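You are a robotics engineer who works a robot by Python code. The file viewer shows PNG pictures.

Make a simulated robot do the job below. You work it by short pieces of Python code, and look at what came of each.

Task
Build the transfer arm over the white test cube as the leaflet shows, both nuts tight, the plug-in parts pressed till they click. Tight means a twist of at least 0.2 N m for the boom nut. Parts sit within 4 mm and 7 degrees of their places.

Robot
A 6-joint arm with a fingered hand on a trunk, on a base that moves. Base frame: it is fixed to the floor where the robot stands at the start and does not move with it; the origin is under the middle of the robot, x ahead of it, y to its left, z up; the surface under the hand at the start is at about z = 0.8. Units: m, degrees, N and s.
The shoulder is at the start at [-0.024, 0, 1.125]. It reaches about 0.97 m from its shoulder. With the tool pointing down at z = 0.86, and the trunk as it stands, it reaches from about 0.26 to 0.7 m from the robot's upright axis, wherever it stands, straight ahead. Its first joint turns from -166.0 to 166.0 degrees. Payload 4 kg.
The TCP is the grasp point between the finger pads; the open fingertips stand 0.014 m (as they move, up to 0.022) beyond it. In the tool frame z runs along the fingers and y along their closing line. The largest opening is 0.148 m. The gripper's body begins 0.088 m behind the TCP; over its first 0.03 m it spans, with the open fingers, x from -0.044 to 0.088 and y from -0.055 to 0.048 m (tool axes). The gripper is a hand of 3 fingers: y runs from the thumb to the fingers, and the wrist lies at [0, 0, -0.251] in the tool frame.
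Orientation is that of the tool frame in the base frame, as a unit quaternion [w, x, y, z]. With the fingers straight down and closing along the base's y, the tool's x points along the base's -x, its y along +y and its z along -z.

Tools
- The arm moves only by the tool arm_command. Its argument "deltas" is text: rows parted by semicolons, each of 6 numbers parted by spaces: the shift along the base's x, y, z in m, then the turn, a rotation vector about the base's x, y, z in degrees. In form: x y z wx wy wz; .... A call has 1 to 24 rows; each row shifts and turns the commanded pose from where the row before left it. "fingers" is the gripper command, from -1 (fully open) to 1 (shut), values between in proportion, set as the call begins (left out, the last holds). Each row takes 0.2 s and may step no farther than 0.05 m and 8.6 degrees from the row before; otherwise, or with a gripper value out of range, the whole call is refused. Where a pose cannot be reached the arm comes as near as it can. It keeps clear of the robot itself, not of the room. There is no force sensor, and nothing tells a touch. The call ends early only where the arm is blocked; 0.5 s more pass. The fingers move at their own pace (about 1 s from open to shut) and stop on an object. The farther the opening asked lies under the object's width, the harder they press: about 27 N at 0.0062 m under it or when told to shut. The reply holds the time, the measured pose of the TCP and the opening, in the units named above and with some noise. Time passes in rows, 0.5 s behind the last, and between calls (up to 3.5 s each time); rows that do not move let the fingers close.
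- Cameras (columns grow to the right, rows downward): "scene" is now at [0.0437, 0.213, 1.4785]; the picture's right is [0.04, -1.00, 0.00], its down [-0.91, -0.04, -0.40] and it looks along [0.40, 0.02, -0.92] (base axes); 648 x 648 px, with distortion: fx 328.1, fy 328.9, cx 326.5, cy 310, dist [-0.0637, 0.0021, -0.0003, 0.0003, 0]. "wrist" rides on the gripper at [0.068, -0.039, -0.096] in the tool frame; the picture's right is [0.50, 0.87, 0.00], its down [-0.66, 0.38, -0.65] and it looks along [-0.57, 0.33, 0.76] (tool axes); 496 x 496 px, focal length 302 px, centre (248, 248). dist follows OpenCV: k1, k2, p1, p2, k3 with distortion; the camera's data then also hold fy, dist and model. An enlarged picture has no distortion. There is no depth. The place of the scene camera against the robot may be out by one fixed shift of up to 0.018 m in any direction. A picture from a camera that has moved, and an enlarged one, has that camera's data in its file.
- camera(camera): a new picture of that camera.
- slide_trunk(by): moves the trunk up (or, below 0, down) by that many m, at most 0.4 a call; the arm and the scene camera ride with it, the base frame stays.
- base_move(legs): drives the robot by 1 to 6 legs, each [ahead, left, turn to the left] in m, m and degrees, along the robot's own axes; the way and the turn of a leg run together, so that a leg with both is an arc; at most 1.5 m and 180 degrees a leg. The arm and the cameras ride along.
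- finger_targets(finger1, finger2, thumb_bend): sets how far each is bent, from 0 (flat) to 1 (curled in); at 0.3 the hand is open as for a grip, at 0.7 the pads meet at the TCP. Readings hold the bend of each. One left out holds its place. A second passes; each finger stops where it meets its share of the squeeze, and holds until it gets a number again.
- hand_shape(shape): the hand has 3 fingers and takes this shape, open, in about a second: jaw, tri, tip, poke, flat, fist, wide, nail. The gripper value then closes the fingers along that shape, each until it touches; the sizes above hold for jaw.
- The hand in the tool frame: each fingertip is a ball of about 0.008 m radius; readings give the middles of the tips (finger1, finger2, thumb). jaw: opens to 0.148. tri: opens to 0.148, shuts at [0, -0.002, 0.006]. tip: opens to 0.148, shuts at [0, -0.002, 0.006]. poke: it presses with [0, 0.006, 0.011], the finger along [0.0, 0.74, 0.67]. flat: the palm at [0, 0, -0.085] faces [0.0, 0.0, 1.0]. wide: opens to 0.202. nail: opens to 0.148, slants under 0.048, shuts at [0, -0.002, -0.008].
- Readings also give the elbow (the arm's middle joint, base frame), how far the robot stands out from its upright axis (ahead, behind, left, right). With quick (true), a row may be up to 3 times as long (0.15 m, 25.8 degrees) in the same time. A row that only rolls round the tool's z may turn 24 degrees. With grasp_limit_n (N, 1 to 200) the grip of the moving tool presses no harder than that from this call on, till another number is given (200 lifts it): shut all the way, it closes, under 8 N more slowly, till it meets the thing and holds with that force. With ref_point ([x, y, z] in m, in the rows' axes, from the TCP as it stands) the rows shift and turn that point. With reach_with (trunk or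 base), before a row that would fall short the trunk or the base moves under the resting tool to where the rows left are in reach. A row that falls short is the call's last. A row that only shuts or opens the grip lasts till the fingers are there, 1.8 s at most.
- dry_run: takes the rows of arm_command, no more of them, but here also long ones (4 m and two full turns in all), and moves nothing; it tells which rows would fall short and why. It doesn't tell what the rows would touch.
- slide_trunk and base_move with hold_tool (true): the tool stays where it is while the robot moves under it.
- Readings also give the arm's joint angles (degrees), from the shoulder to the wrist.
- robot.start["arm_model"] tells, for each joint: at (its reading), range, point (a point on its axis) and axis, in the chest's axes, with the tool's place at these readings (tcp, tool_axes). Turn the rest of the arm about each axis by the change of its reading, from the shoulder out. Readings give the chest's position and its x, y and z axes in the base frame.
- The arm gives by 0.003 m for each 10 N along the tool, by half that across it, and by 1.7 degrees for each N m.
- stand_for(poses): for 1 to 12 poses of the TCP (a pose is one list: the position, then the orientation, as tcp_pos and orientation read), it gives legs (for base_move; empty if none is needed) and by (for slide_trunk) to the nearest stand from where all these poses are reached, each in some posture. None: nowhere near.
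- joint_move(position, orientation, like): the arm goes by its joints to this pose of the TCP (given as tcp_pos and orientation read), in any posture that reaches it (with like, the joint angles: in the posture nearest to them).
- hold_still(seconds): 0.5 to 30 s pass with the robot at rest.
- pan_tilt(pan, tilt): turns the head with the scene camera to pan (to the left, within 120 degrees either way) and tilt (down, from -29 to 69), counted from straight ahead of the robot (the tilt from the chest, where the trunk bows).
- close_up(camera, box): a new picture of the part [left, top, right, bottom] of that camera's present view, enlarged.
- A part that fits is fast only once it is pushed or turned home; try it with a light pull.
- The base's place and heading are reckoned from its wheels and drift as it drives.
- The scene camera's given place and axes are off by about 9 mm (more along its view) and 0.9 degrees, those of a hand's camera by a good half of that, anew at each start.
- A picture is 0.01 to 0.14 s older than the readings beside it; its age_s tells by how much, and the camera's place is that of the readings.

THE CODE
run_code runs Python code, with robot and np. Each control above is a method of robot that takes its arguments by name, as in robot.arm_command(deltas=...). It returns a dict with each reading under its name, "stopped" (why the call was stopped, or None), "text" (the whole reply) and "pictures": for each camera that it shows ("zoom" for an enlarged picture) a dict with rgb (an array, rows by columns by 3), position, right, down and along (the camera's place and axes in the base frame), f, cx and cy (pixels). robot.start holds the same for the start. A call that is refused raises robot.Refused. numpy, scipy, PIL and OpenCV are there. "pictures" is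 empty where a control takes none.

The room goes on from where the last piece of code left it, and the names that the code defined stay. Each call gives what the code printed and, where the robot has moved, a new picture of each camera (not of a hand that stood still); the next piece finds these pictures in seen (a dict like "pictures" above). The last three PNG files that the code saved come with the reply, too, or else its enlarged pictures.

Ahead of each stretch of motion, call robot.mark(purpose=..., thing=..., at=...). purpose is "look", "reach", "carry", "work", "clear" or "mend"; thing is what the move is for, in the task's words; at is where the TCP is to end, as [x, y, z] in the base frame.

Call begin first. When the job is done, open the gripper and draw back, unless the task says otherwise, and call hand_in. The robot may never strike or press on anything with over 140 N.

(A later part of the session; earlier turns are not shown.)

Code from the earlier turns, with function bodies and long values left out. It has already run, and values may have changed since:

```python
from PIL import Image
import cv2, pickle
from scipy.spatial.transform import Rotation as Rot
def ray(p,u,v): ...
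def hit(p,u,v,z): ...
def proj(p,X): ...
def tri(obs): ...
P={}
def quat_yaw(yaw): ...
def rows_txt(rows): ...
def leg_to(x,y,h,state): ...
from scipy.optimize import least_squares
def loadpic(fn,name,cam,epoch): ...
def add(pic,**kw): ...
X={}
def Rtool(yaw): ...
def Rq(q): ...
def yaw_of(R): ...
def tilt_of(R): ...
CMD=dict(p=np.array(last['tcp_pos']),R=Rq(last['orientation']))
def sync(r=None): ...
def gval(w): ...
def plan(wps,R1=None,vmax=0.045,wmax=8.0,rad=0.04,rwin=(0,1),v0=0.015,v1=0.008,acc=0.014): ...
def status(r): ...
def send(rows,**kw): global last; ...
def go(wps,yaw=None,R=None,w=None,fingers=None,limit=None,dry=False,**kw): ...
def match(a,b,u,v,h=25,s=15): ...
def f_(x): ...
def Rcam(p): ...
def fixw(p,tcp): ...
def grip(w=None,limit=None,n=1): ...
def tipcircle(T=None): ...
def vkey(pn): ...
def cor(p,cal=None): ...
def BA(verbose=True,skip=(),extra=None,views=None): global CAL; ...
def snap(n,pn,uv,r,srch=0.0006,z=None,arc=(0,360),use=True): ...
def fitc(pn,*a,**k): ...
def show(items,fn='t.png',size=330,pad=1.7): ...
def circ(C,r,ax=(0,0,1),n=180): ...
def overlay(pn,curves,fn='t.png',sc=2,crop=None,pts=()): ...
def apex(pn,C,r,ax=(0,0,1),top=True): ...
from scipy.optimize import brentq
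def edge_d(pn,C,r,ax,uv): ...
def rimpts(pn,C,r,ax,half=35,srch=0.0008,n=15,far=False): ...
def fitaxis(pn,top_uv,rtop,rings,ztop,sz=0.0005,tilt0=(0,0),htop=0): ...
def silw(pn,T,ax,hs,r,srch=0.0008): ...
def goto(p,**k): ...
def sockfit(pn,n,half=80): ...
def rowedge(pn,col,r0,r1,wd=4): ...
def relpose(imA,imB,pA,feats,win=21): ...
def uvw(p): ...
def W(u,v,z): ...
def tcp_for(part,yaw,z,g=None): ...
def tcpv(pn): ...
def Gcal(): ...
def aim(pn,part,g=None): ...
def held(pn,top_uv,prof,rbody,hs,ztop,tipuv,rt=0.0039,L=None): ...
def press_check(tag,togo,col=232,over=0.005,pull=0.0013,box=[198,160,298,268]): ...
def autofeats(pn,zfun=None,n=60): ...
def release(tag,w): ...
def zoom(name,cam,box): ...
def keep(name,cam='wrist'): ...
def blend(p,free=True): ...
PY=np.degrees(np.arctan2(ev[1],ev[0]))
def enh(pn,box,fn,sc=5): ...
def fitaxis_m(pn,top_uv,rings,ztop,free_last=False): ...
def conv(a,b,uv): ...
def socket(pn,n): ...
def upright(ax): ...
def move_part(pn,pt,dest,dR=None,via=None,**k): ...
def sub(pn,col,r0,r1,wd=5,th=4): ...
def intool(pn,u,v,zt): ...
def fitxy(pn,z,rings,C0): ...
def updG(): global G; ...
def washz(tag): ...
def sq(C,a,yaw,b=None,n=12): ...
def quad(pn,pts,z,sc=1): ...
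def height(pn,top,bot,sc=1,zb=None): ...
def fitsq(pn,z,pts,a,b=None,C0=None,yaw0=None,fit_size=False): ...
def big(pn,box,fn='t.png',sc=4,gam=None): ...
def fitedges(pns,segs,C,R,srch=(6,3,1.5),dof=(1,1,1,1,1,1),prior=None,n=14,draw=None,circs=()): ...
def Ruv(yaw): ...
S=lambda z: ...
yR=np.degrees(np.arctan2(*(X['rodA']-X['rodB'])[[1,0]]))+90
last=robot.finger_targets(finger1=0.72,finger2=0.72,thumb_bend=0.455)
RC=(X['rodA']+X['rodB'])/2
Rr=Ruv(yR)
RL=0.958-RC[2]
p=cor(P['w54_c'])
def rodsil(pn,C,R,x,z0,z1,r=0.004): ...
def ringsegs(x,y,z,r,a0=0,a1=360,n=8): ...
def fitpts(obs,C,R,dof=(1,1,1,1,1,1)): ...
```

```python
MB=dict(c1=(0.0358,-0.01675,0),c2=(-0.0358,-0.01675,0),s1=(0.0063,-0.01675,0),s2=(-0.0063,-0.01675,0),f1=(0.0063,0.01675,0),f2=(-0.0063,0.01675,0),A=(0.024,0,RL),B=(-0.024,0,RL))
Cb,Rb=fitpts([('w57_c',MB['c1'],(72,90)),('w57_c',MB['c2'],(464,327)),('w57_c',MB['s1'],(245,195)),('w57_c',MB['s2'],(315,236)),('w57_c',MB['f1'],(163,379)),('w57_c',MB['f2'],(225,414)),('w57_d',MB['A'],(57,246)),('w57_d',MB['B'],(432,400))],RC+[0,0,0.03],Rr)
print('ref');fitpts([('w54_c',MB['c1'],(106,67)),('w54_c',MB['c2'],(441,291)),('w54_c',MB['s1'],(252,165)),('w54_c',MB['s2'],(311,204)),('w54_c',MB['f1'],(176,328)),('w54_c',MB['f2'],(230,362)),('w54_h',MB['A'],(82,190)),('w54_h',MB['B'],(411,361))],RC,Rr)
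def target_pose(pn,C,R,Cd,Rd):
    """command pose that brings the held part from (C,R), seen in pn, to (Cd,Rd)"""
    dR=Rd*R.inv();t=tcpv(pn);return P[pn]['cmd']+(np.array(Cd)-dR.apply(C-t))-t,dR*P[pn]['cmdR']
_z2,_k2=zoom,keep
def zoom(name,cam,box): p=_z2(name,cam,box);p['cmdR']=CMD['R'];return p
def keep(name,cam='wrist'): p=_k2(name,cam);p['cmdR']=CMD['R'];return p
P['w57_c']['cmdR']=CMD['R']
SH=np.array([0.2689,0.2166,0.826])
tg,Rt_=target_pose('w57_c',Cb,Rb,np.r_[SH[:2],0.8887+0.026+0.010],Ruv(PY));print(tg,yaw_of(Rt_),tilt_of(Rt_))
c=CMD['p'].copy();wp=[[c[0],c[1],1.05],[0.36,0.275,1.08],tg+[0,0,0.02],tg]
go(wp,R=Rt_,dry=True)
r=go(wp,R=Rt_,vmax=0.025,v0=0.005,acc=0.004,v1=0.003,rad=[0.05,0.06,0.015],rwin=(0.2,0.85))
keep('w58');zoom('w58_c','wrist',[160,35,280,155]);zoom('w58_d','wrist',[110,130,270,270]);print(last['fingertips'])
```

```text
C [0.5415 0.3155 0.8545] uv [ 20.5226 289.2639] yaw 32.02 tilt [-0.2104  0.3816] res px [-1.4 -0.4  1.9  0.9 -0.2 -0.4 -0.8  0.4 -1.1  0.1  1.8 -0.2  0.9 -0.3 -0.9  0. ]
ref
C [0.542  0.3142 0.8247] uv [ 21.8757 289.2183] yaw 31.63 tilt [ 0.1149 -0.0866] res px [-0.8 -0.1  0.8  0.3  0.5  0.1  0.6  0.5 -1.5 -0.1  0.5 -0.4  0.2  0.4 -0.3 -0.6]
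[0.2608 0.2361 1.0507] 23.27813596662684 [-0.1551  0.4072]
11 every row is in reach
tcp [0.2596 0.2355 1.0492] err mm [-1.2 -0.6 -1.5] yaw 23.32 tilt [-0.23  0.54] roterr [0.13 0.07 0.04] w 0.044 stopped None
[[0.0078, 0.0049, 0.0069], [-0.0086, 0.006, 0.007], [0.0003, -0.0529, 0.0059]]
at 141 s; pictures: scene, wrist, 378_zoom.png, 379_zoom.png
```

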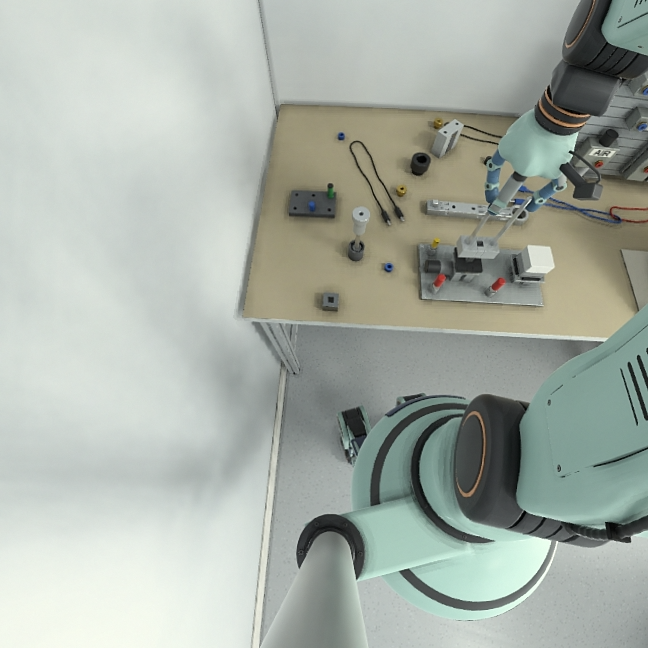

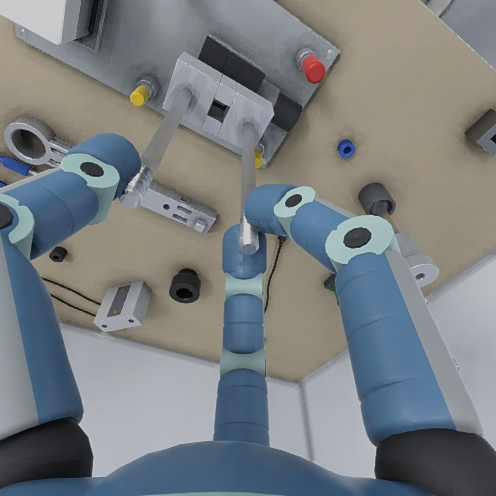

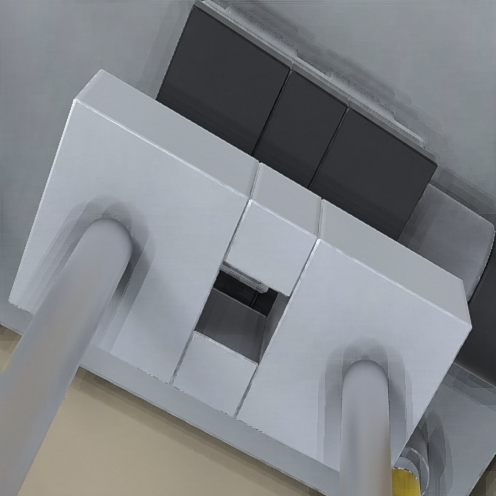

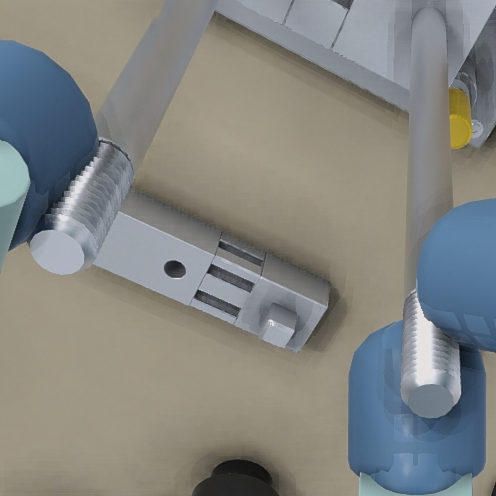

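```python
Cb,Rb=fitpts([('w58_c',MB['c1'],(77,100)),('w58_c',MB['c2'],(471,328)),('w58_c',MB['s1'],(251,200)),('w58_c',MB['s2'],(320,240)),('w58_c',MB['f1'],(172,384)),('w58_c',MB['f2'],(235,418)),('w58_d',MB['A'],(58,252)),('w58_d',MB['B'],(432,400))],np.r_[SH[:2],0.925],Ruv(PY))
p=cor(P['w58_c'])
for nm,q,z in [('plate corner -,-',(437,165),0.865),('seam +',(291,70),0.865),('seam -',(347,107),0.865),('shaft top corner -,+',(265,289),0.8887)]:print(nm,uvw(hit(p,*q,z))*1e3)
zoom('w58_e','wrist',[180,70,262,152]);zoom('w58_f','wrist',[275,25,357,107]);zoom('s8_a','scene',[430,215,510,295])
S=lambda z:np.r_[SH[:2],z]
overlay('w58_e',[sq(S(0.8887),0.0084,PY,n=8),sq(S(0.887),0.012,PY,n=8),Cb+Rb.apply(sq([0,0,0],0.0126,90)),Cb+Rb.apply(sq([0,0,-0.026],0.0126,90))],'t1.png',sc=4,crop=(130,130,350,350))
overlay('w58_f',[circ(X['screwNL'],0.002,n=20),circ(X['sockNL'],0.0086,n=50)],'t2.png')
overlay('s8_a',[sq(S(0.8887),0.0084,PY,n=4),sq(S(0.865),0.054,PY,n=20),Cb+Rb.apply(sq([0,0,0],0.0716,90,0.0335,n=20)),Cb+Rb.apply(sq([0,0,-0.026],0.0716,90,0.0335,n=20))],'t3.png',sc=2);
```

```text
C [0.2685 0.2174 0.9239] uv [-0.91   -0.0441] yaw 25.32 tilt [ 0.3783 -0.2128] res px [-0.9 -0.4  1.7  0.2 -0.7 -0.1 -0.2  0.  -1.   0.7  1.   0.   1.  -0.5 -1.   0.3]
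plate corner -,- [-26.9958 -26.7327 865.    ]
seam + [  5.9782 -26.7067 865.    ]
seam - [ -6.3695 -26.6335 865.    ]
shaft top corner -,+ [ -5.3609   4.4451 888.7   ]
at 141 s; pictures: t1.png, t2.png, t3.png
```

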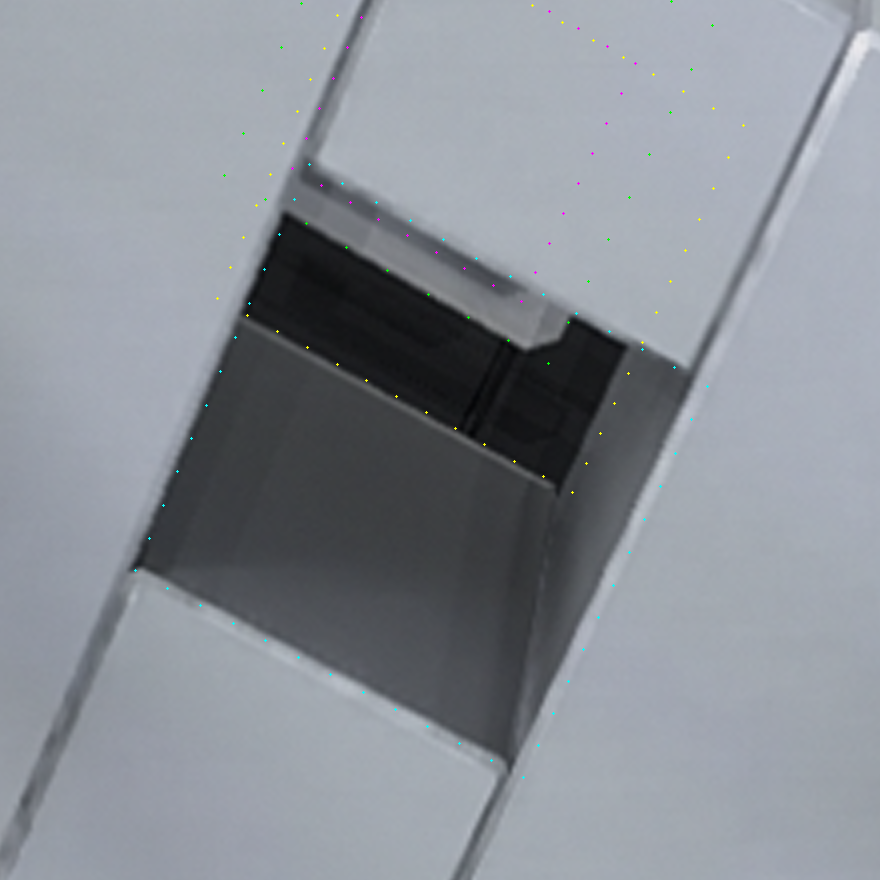

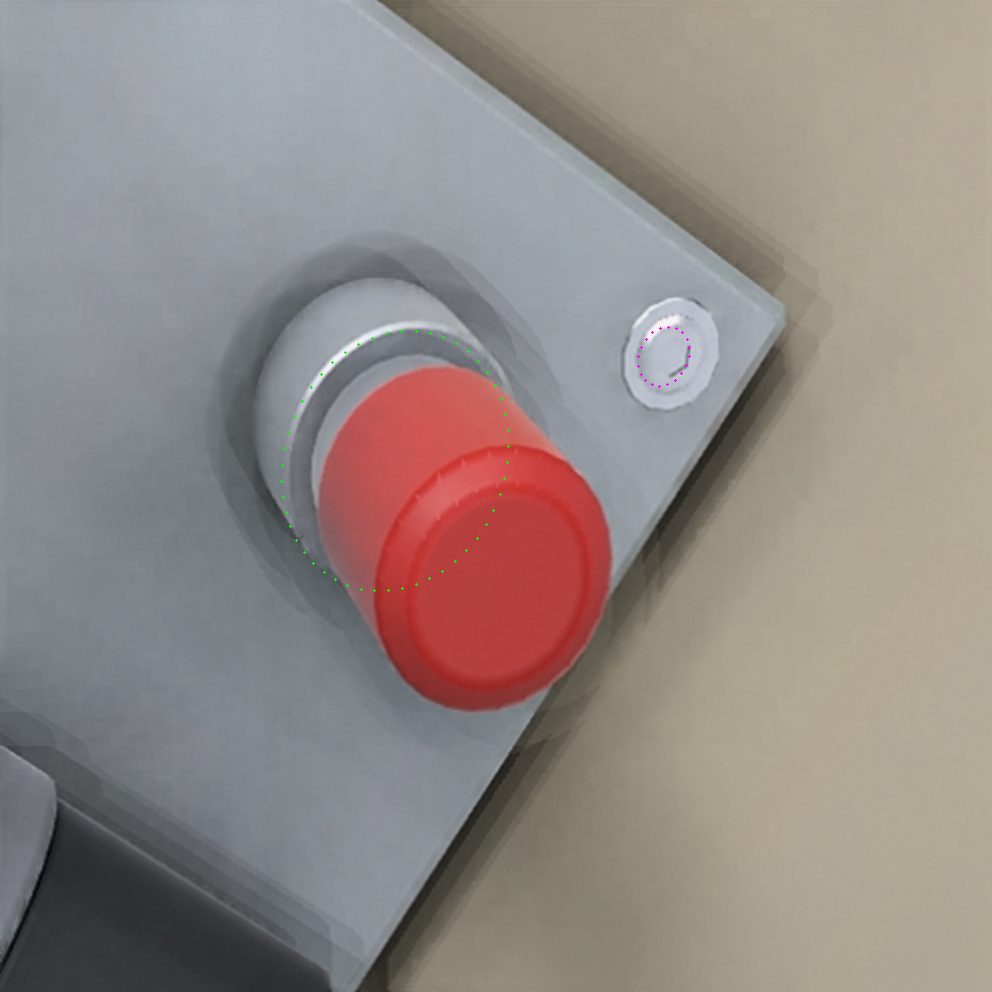

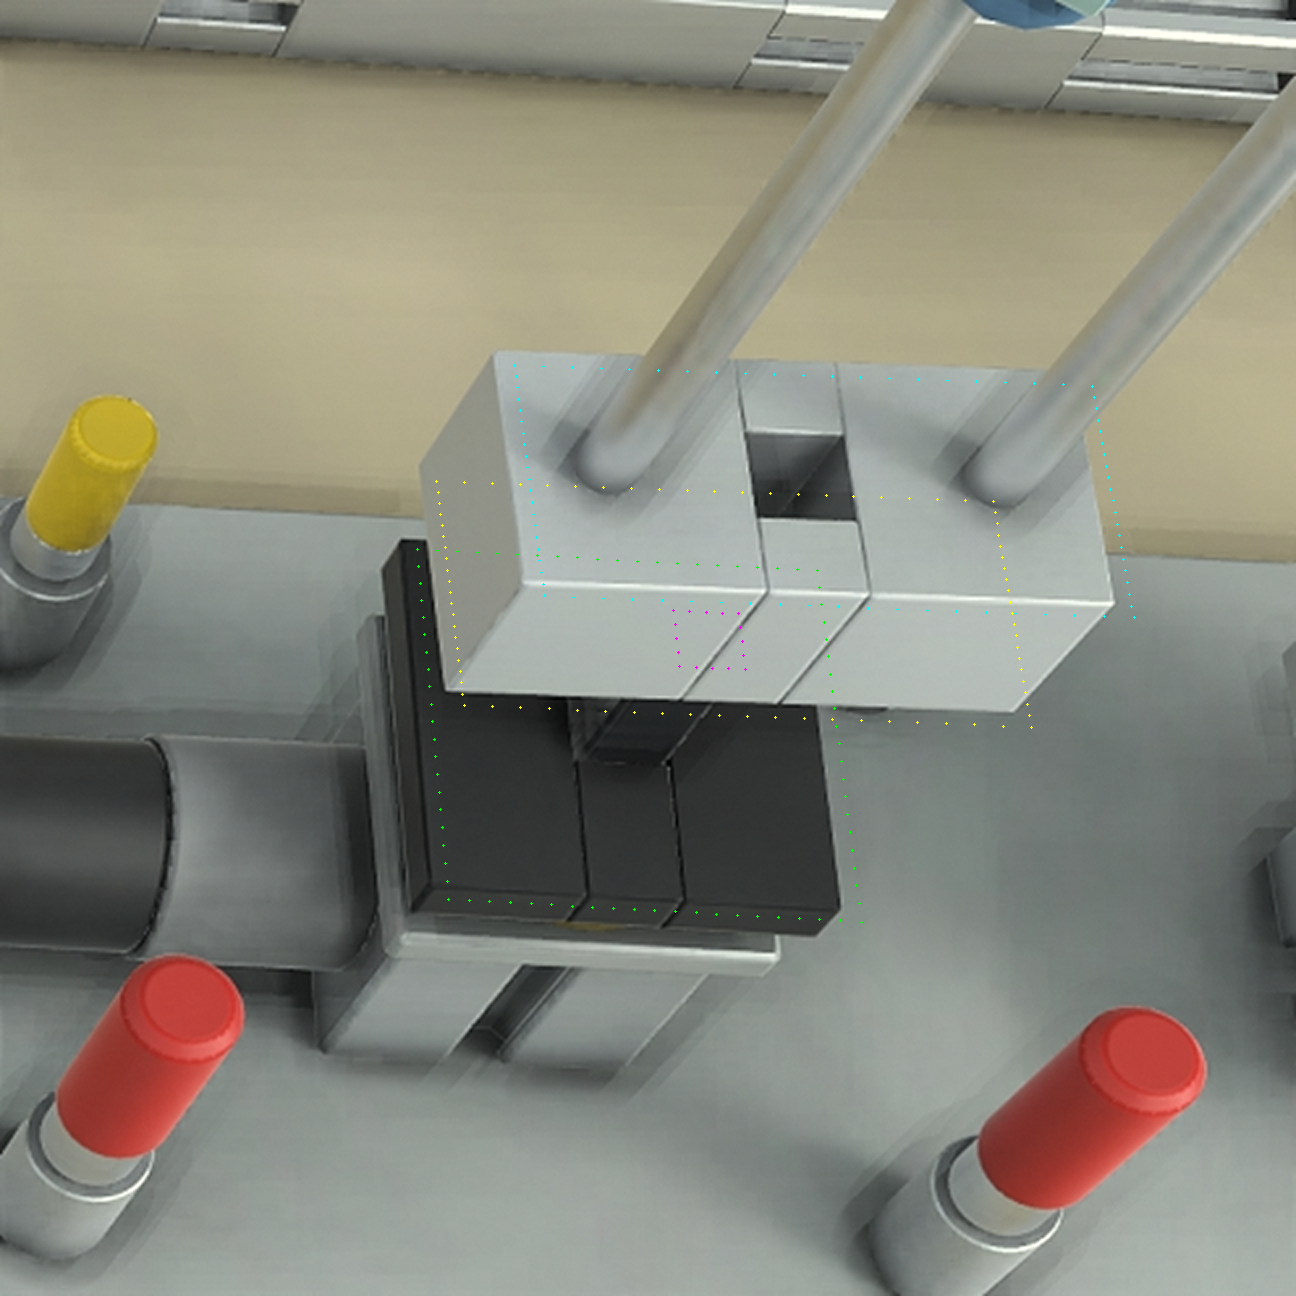

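```python
tg,Rt_=target_pose('w58_c',Cb,Rb,W(-0.0004,-0.00005,0.8887+0.026+0.003),Ruv(PY+0.15));print(tg-CMD['p'])
r=go([tg,tg-[0,0,0.008]],R=Rt_,vmax=0.003,v0=0.002,acc=0.002,v1=0.002,rad=0.001,rwin=(0,0.4))
FREE=False
keep('w59');zoom('w59_c','wrist',[160,35,280,155]);zoom('w59_d','wrist',[110,130,270,270]);print(last['fingertips'])
```

```text
[-0.0002  0.0002 -0.0064]
tcp [0.2616 0.2346 1.0352] err mm [ 1.1 -1.7 -1.1] yaw 22.49 tilt [-0.02  0.11] roterr [-0.08  0.25  0.37] w 0.044 stopped None
[[0.0078, 0.0049, 0.0069], [-0.0086, 0.006, 0.007], [0.0003, -0.0529, 0.0059]]
at 143 s; pictures: scene, wrist, 386_zoom.png, 387_zoom.png
```

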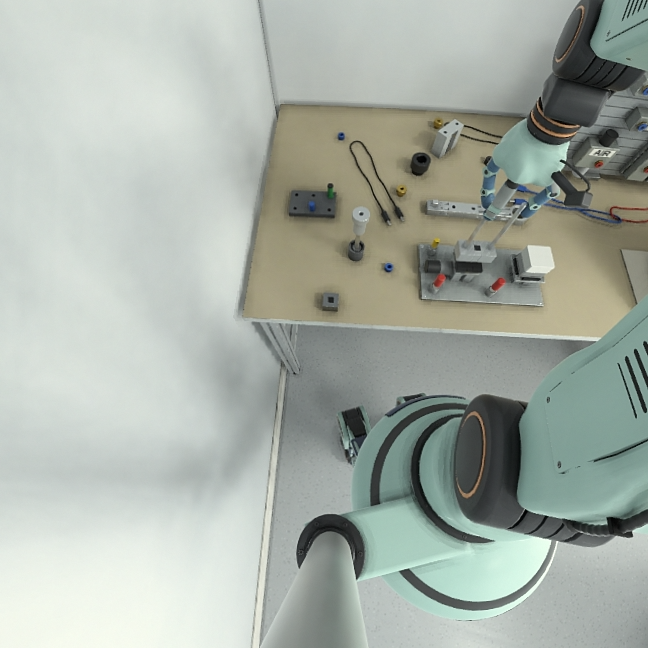

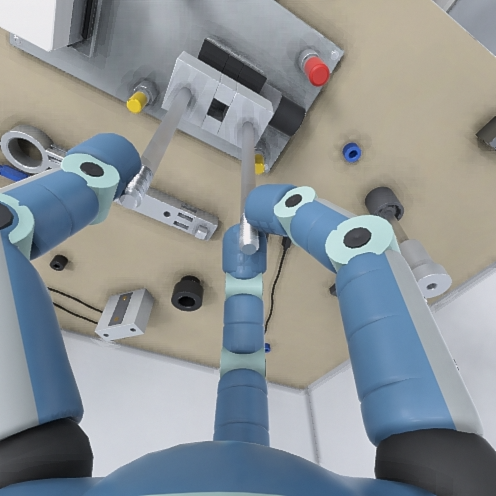

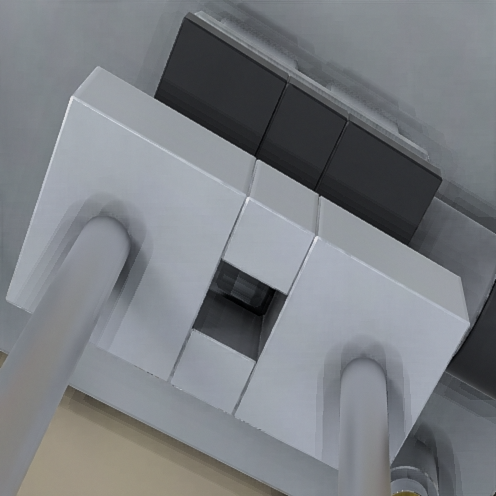

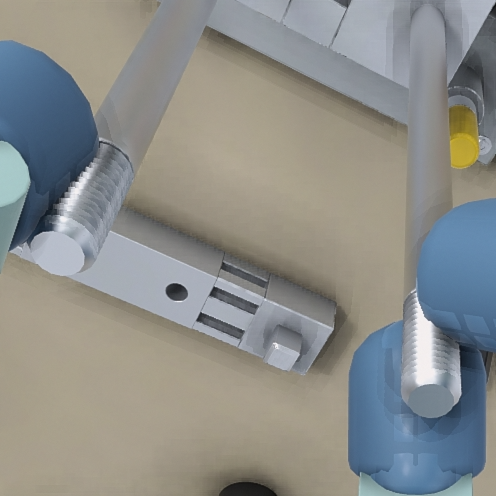

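```python
r=go([CMD['p']+[0,0,-0.0195]],vmax=0.005,v0=0.003,acc=0.002,v1=0.002)
keep('w60');zoom('w60_c','wrist',[160,35,280,155]);zoom('w60_d','wrist',[110,130,270,270]);print(last['fingertips'])
```

```text
tcp [0.2595 0.2369 1.016 ] err mm [-1.   0.6 -0.8] yaw 21.90 tilt [0.2  0.16] roterr [-0.03  0.02 -0.21] w 0.0442 stopped None
[[0.0078, 0.0049, 0.0069], [-0.0086, 0.006, 0.007], [0.0003, -0.0529, 0.0059]]
at 145 s; pictures: scene, wrist, 391_zoom.png, 392_zoom.png
```

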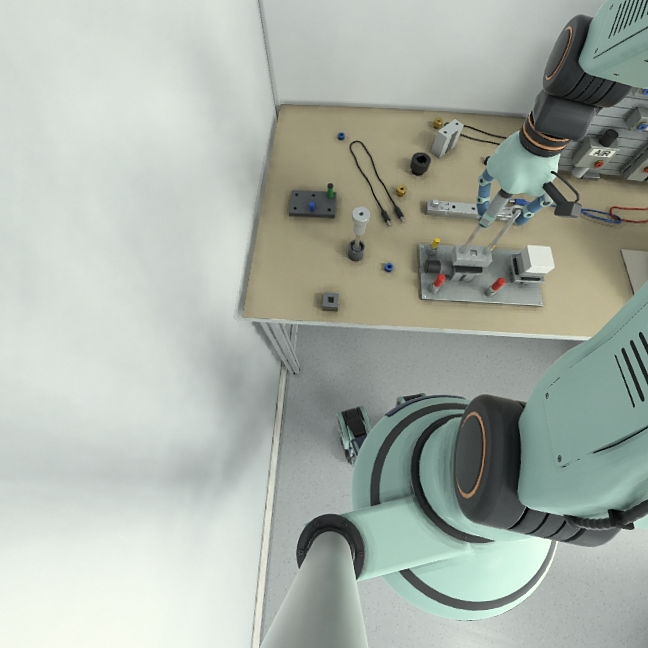

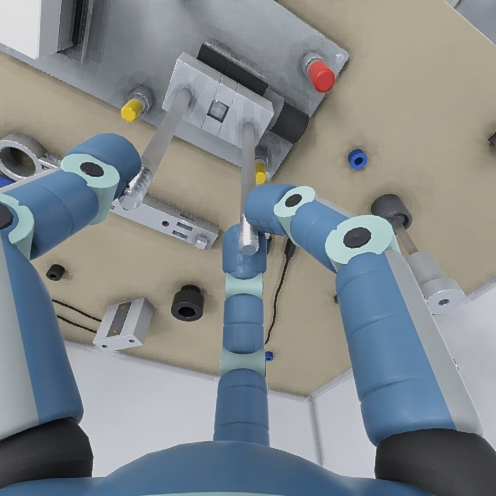

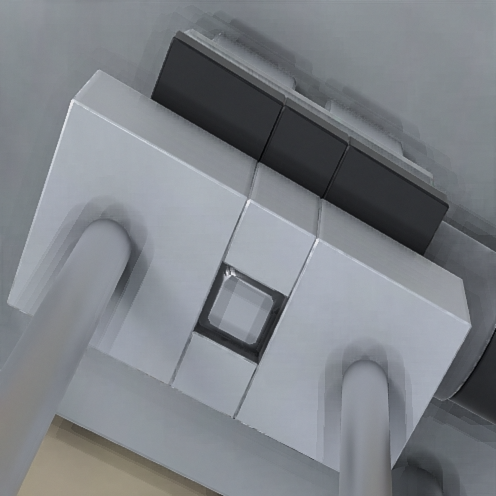

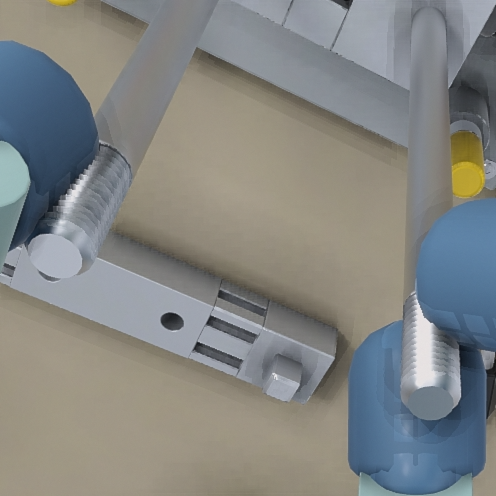

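```python
robot.mark(purpose="work", thing="guide rod block", at=[CMD['p'][0],CMD['p'][1],1.014])
r=go([CMD['p']+[0,0,-0.003]],vmax=0.002)
zoom('w61_d','wrist',[110,130,270,270])
robot.mark(purpose="clear", thing="guide rod block", at=[CMD['p'][0],CMD['p'][1],1.06])
last=robot.finger_targets(finger1=0.60,finger2=0.60,thumb_bend=0.38);status(last);FREE=True
keep('w62');zoom('w62_c','wrist',[160,35,280,155]);zoom('w62_d','wrist',[100,130,270,280]);
```

```text
tcp [0.2597 0.2367 1.0156] err mm [-0.8  0.4  1.8] yaw 21.90 tilt [0.32 0.18] roterr [-0.01 -0.09 -0.21] w 0.0442 stopped None
tcp [0.2601 0.2349 1.0117] err mm [-0.4 -1.4 -2.1] yaw 21.90 tilt [0.18 0.27] roterr [ 0.08  0.05 -0.21] w 0.0697 stopped None
at 146 s; pictures: scene, wrist, 395_zoom.png, 398_zoom.png, 399_zoom.png
```

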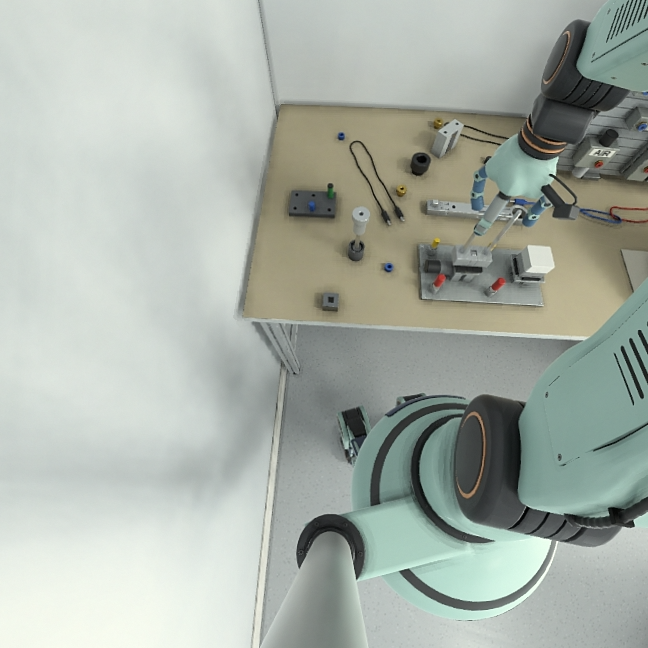

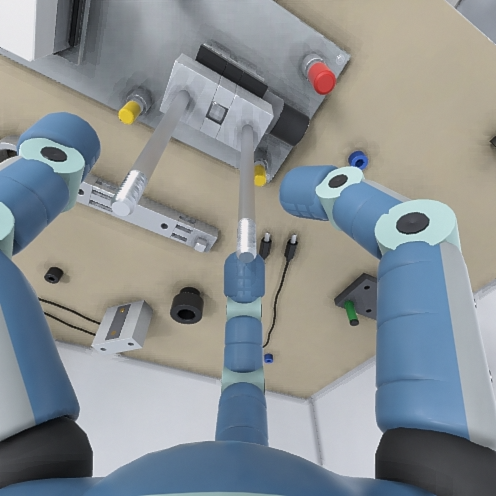

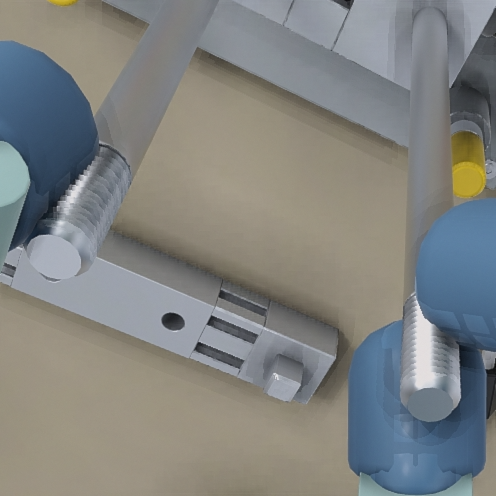

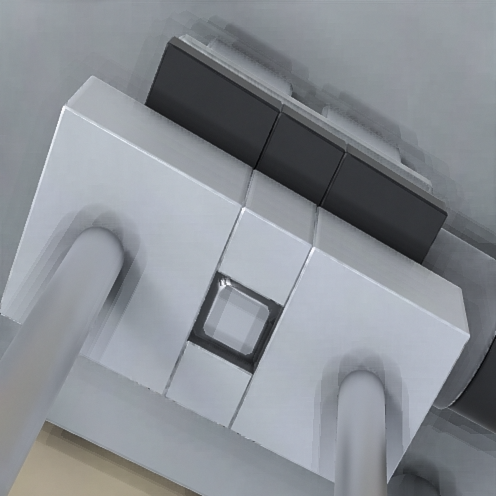

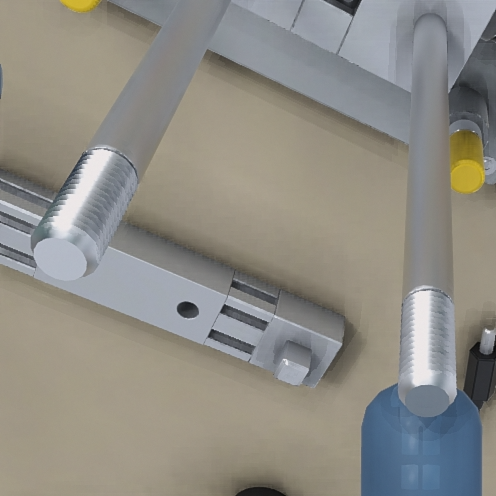

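```python
Cb,Rb=fitpts([('w62_c',MB['c1'],(64,106)),('w62_c',MB['c2'],(469,337)),('w62_c',MB['s1'],(243,207)),('w62_c',MB['s2'],(314,247)),('w62_c',MB['f1'],(165,395)),('w62_c',MB['f2'],(231,429)),('w62_d',MB['A'],(60,259)),('w62_d',MB['B'],(427,401))],np.r_[SH[:2],0.891],Ruv(PY))
RA=Cb+Rb.apply(MB['A']);RB=Cb+Rb.apply(MB['B']);print(RA,RB,uvw(RA)*1e3,uvw(RB)*1e3)
last=robot.hand_shape(shape='nail');print(last['fingertips'],last['width'])
c=CMD['p'].copy();tg=tcp_for(X['blue1'],0,0.845)
wp=[[c[0],c[1],1.075],np.r_[tg[:2],1.06],tg]
go(wp,yaw=0,dry=True)
robot.mark(purpose="reach", thing="blue spacer", at=[tg[0],tg[1],0.82])
rows,_,_=plan(wp,Rtool(0),rad=[0.025,0.04],rwin=(0.1,0.5),vmax=0.035)
send(rows[:3]);r=send(rows[3:],fingers=gval(0.03));print(last['fingertips'],last['width'],last['bend'])
keep('w63');zoom('w63_a','wrist',[185,125,305,245]);zoom('s9_a','scene',[335,190,435,290]);
```

```text
C [0.2687 0.2158 0.8921] uv [ 0.6887 -0.4776] yaw 24.08 tilt [0.2106 0.0186] res px [ 0.3  0.1  1.8 -0.7 -0.2  0.2  0.1  0.6 -1.2  0.2 -0.8 -0.3  0.2  0.1 -0.3 -0.3]
[0.279  0.1939 1.0254] [0.2594 0.2377 1.0254] [  24.8485    0.0223 1025.3749] [ -23.1514   -0.0469 1025.4327]
[[0.07, 0.0406, 0.0053], [-0.0697, 0.0397, 0.007], [-0.0004, -0.0819, 0.0066]] 0.1408
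12 every row is in reach
tcp [0.2494 0.2554 1.0705] err mm [-2.2 -1.  -2. ] yaw 18.19 tilt [0.45 0.07] roterr [-0.08 -0.26  0.21] w 0.1479 stopped None
tcp [0.2024 0.3603 0.8445] err mm [-2.8 -1.2 -0.5] yaw 0.23 tilt [0.23 0.12] roterr [ 0.11 -0.23  0.23] w 0.0298 stopped None
[[0.0187, 0.0107, -0.009], [-0.019, 0.0107, -0.0088], [-0.0001, -0.0249, -0.0088]] 0.0298 [0.68, 0.68, 0.55]
at 151 s; pictures: scene, wrist, 406_zoom.png, 407_zoom.png
```

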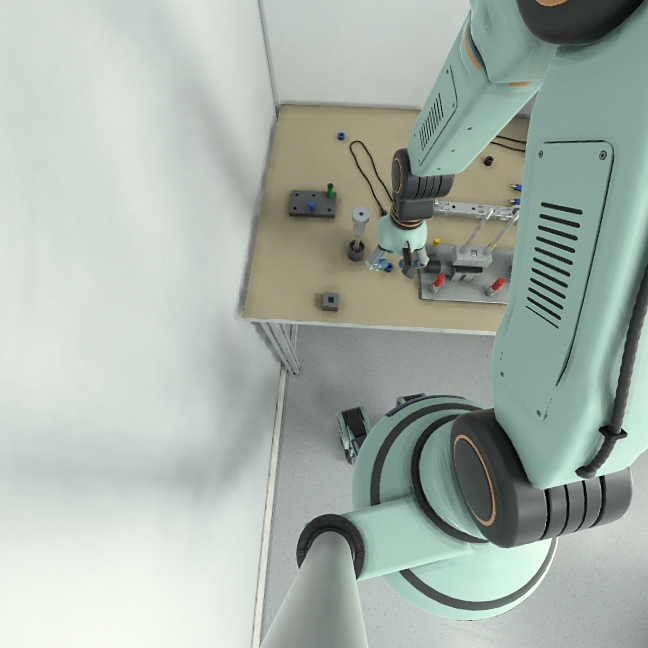

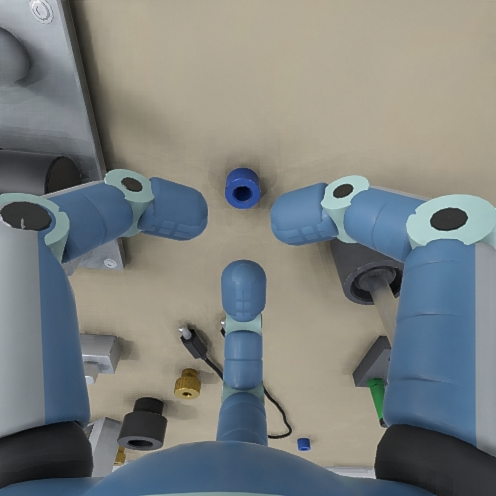

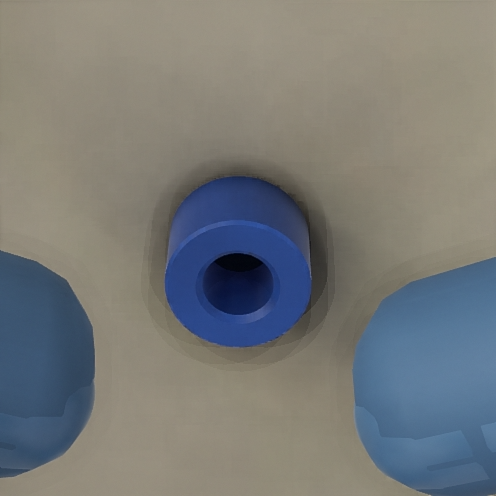

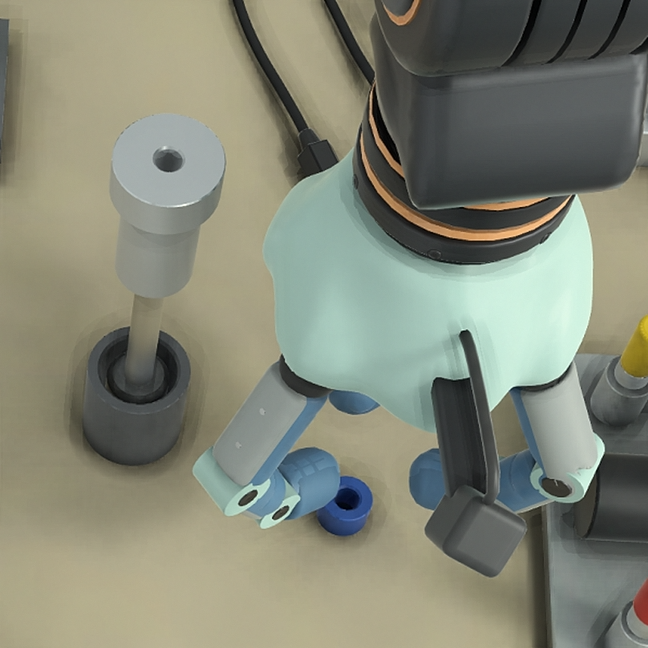

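```python
pn='w63_a';p=cor(P[pn]);f=fitc(pn,hit(p,237,284,0.8105),0.0088,srch=0.0005,it=3);print(f['C'],f['r'],f['mad'],f['uv'])
print('outer r',silw(pn,f['C'],[0,0,1],[0.002,0.005,0.008],0.009,0.0006).mean(1),'height',brentq(lambda h:apex(pn,f['C']-[0,0,h],0.009)[1]-176,0,0.03))
d=aim(pn,f['C']);print(d*1e3);c=CMD['p'].copy()
def toprow(tag,C,r=0.0088):
    zoom(tag+'_a','wrist',[185,150,305,290]);f=fitc(tag+'_a',C,r,srch=0.0015,it=4);print('cmd z %.4f'%CMD['p'][2],np.round(f['uv'],1),'r %.2f'%(f['r']*1e3),'offset',np.round(aim(tag+'_a',f['C'])*1e3,2));return f
r=go([c+[d[0],d[1],-0.012],[c[0]+d[0],c[1]+d[1],0.8105]],vmax=0.012,v1=0.004,rad=0.005)
f0=toprow('w64',f['C'])
```

```text
[0.2057 0.3617 0.8105] 0.008945560997088636 0.018262735958196087 [237.5848 285.6559]
outer r [9.0675 8.9025 9.0225] height 0.010932119533854458
[  0.9388  -0.1399 -34.4376]
tcp [0.2057 0.3607 0.8086] err mm [-0.4 -0.7 -1.9] yaw 0.23 tilt [0.23 0.12] roterr [ 0.11 -0.23  0.23] w 0.0295 stopped None
cmd z 0.8105 [245.7 303.6] r 8.96 offset [-1.14  0.18  0.75]
at 152 s; pictures: scene, wrist, 410_zoom.png
```

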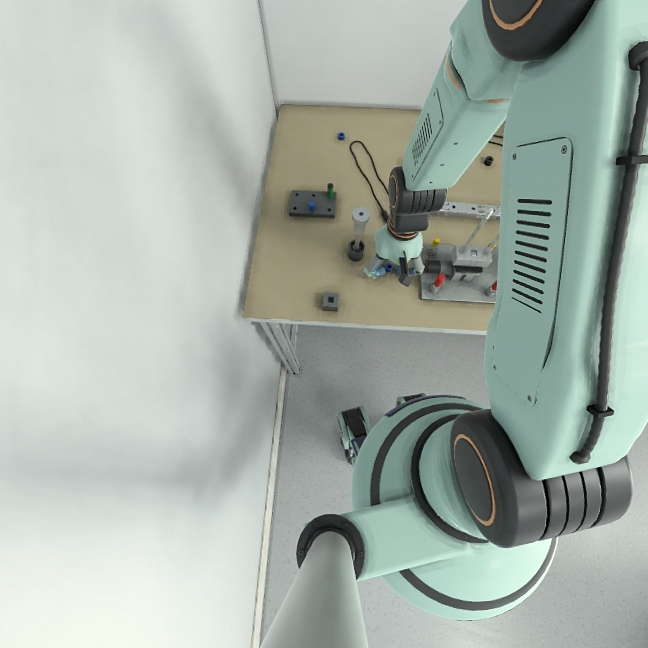

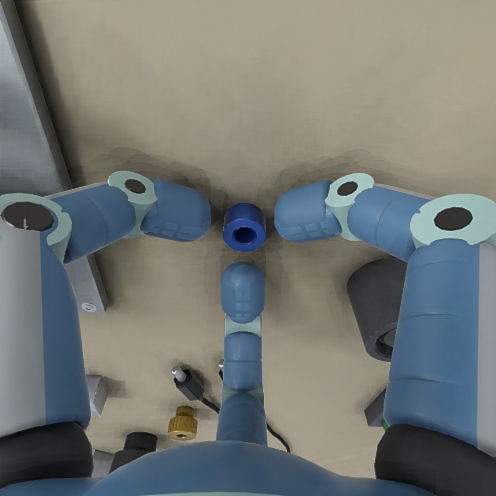

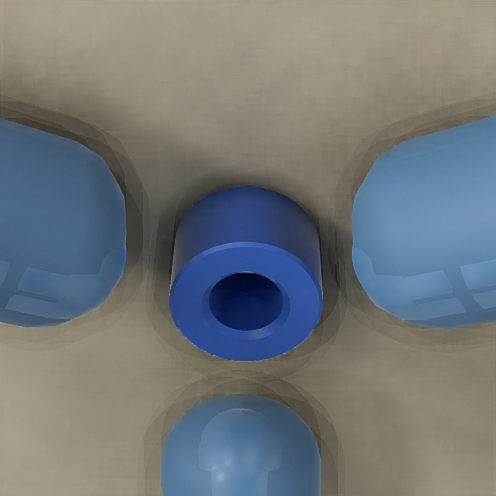

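```python
grip(limit=6);FREE=False
zoom('w65_a','wrist',[185,150,305,290])
robot.mark(purpose="carry", thing="blue spacer", at=[RB[0],RB[1],0.96])
r=go([CMD['p']+[0,0,0.024]],vmax=0.008,v0=0.005);FREE=True
zoom('w66_a','wrist',[185,150,305,290]);print(last['fingertips'])
```

```text
tcp [0.2056 0.3608 0.8088] err mm [-0.5 -0.6 -1.7] yaw 0.23 tilt [0.23 0.12] roterr [ 0.11 -0.23  0.23] w 0.0118 stopped None
tips [[0.0107, 0.0067, -0.0077], [-0.0123, 0.0058, -0.0086], [0.0009, -0.015, -0.0079]] bend [0.72, 0.72, 0.6]
tcp [0.2046 0.3601 0.8322] err mm [-1.5 -1.3 -2.3] yaw 0.11 tilt [0.23 0.11] roterr [ 0.11 -0.23  0.11] w 0.0118 stopped None
[[0.0107, 0.0067, -0.0077], [-0.0123, 0.0058, -0.0086], [0.0009, -0.015, -0.0079]]
at 155 s; pictures: scene, wrist, 413_zoom.png, 415_zoom.png
```

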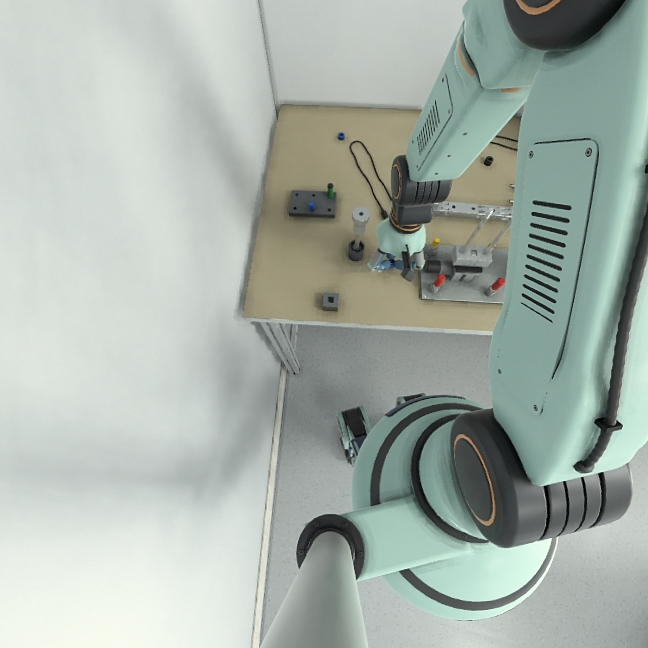

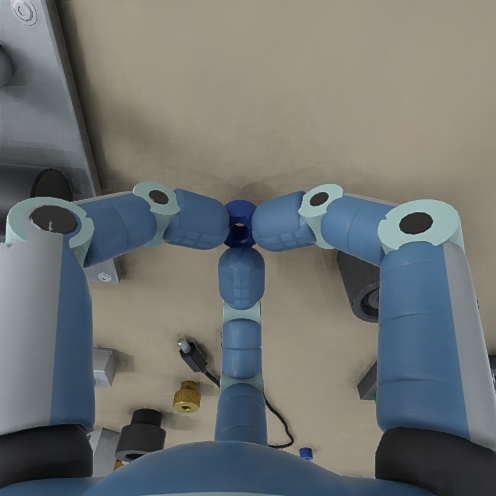

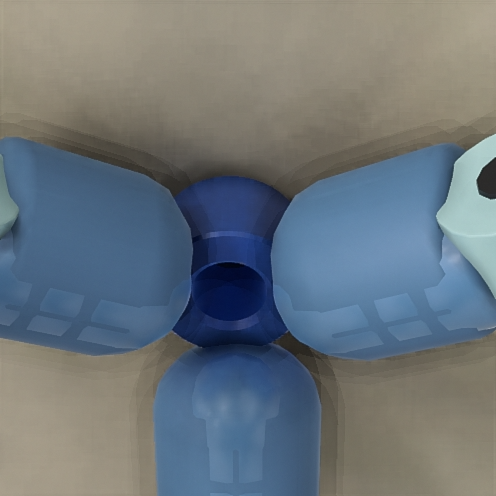

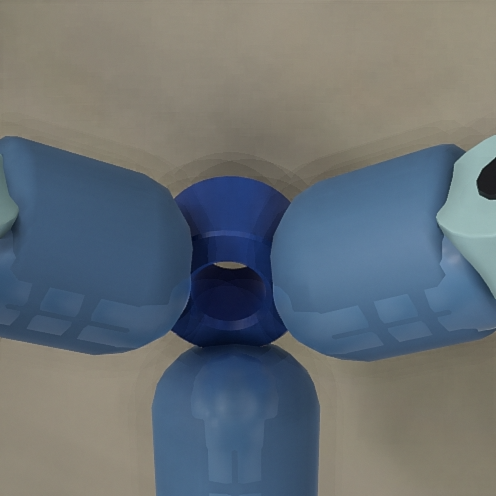

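```python
import inspect
a=robot.camera(camera='scene');print(a['text'])
Image.fromarray(cv2.resize(a['pictures']['scene']['rgb'],None,fx=1.6,fy=1.6,interpolation=cv2.INTER_CUBIC)).save('s.png')
b=robot.camera(camera='wrist')
Image.fromarray(cv2.resize(b['pictures']['wrist']['rgb'],None,fx=2,fy=2,interpolation=cv2.INTER_CUBIC)).save('w.png')
```

```text
taken
at 155 s; pictures: s.png, w.png
```

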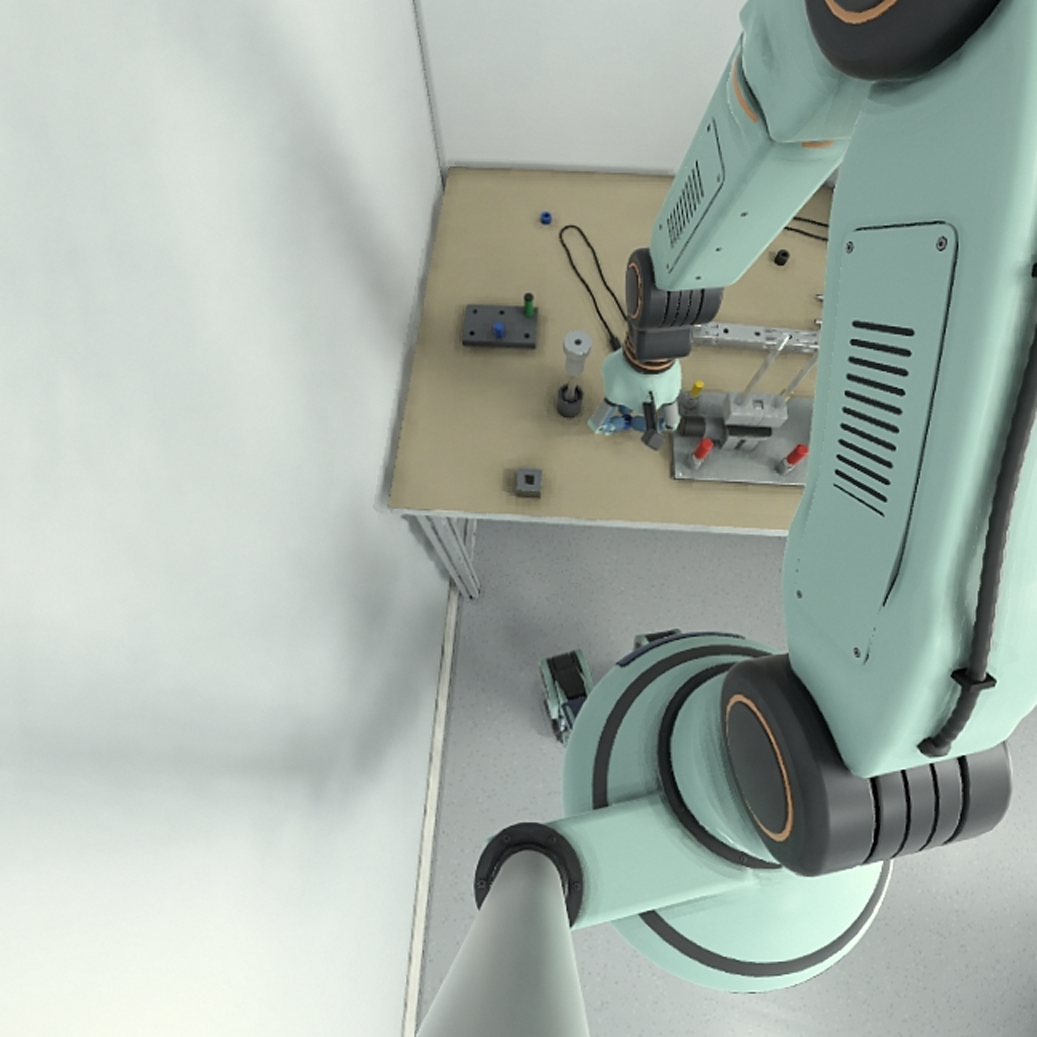

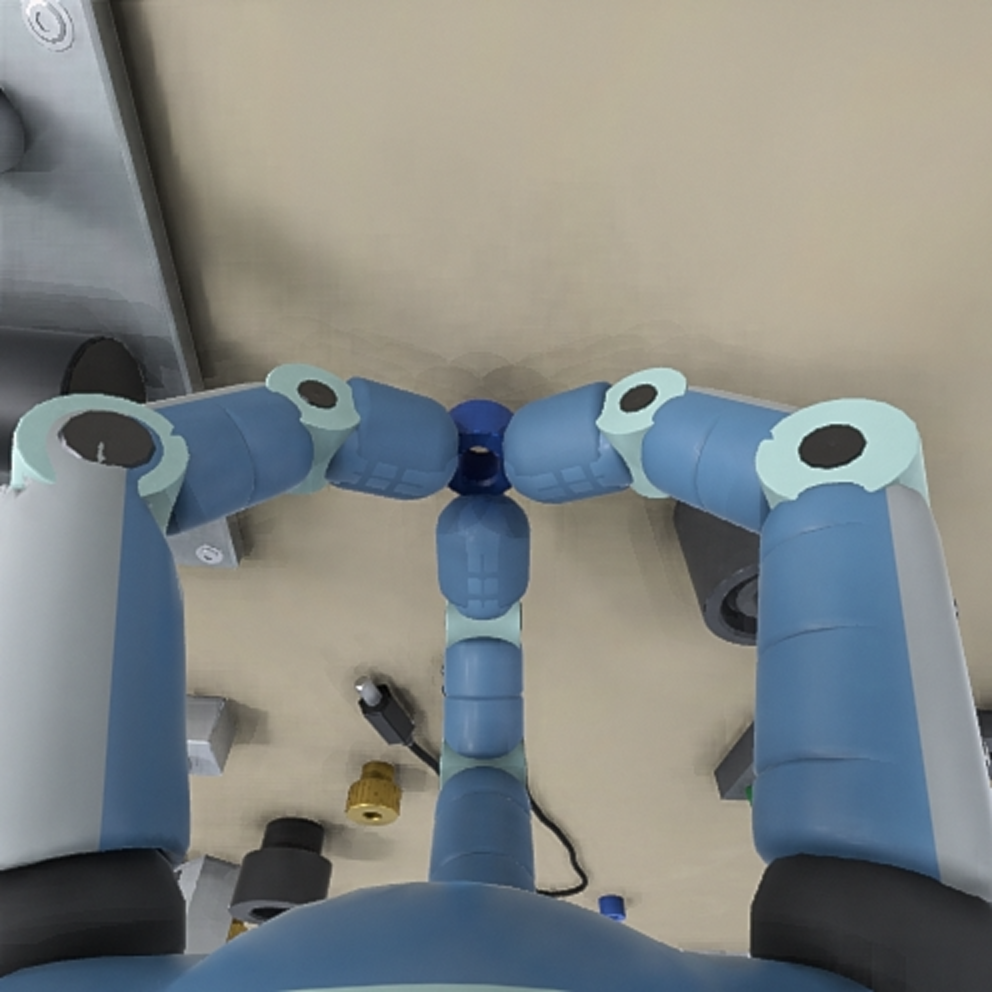

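```python
sp_t=intool('w66_a',231,293,0.0005);print('spacer top in tool',sp_t*1e3)
robot.mark(purpose='carry',thing='blue spacer',at=[RB[0],RB[1],0.965])
end=tcp_for(RB,-36,1.0254+0.012+0.009,g=np.r_[sp_t[:2],0])
c=CMD['p'].copy()
wps=[[c[0],c[1],1.075],[end[0],end[1],1.075],end]
go(wps,yaw=-36,rwin=(0.4,0.9),rad=[0.07,0.03],dry=True)
go(wps,yaw=-36,rwin=(0.4,0.9),rad=[0.07,0.03],v0=0.01)
keep('w67');zoom('w67_a','wrist',[195,150,290,255]);
Image.fromarray(cv2.resize(P['w67']['rgb'],None,fx=2,fy=2,interpolation=cv2.INTER_CUBIC)).save('w.png')
big('w67_a',[0,0,496,496],'a.png',sc=2,gam=0.7)
```

```text
spacer top in tool [ 0.2812 -1.0967  0.5   ]
13 every row is in reach
tcp [0.2609 0.2379 1.0442] err mm [ 0.6 -0.6 -2.2] yaw -36.11 tilt [0.04 0.11] roterr [ 0.11 -0.04 -0.11] w 0.0119 stopped None
at 158 s; pictures: scene, wrist, w.png, a.png
```

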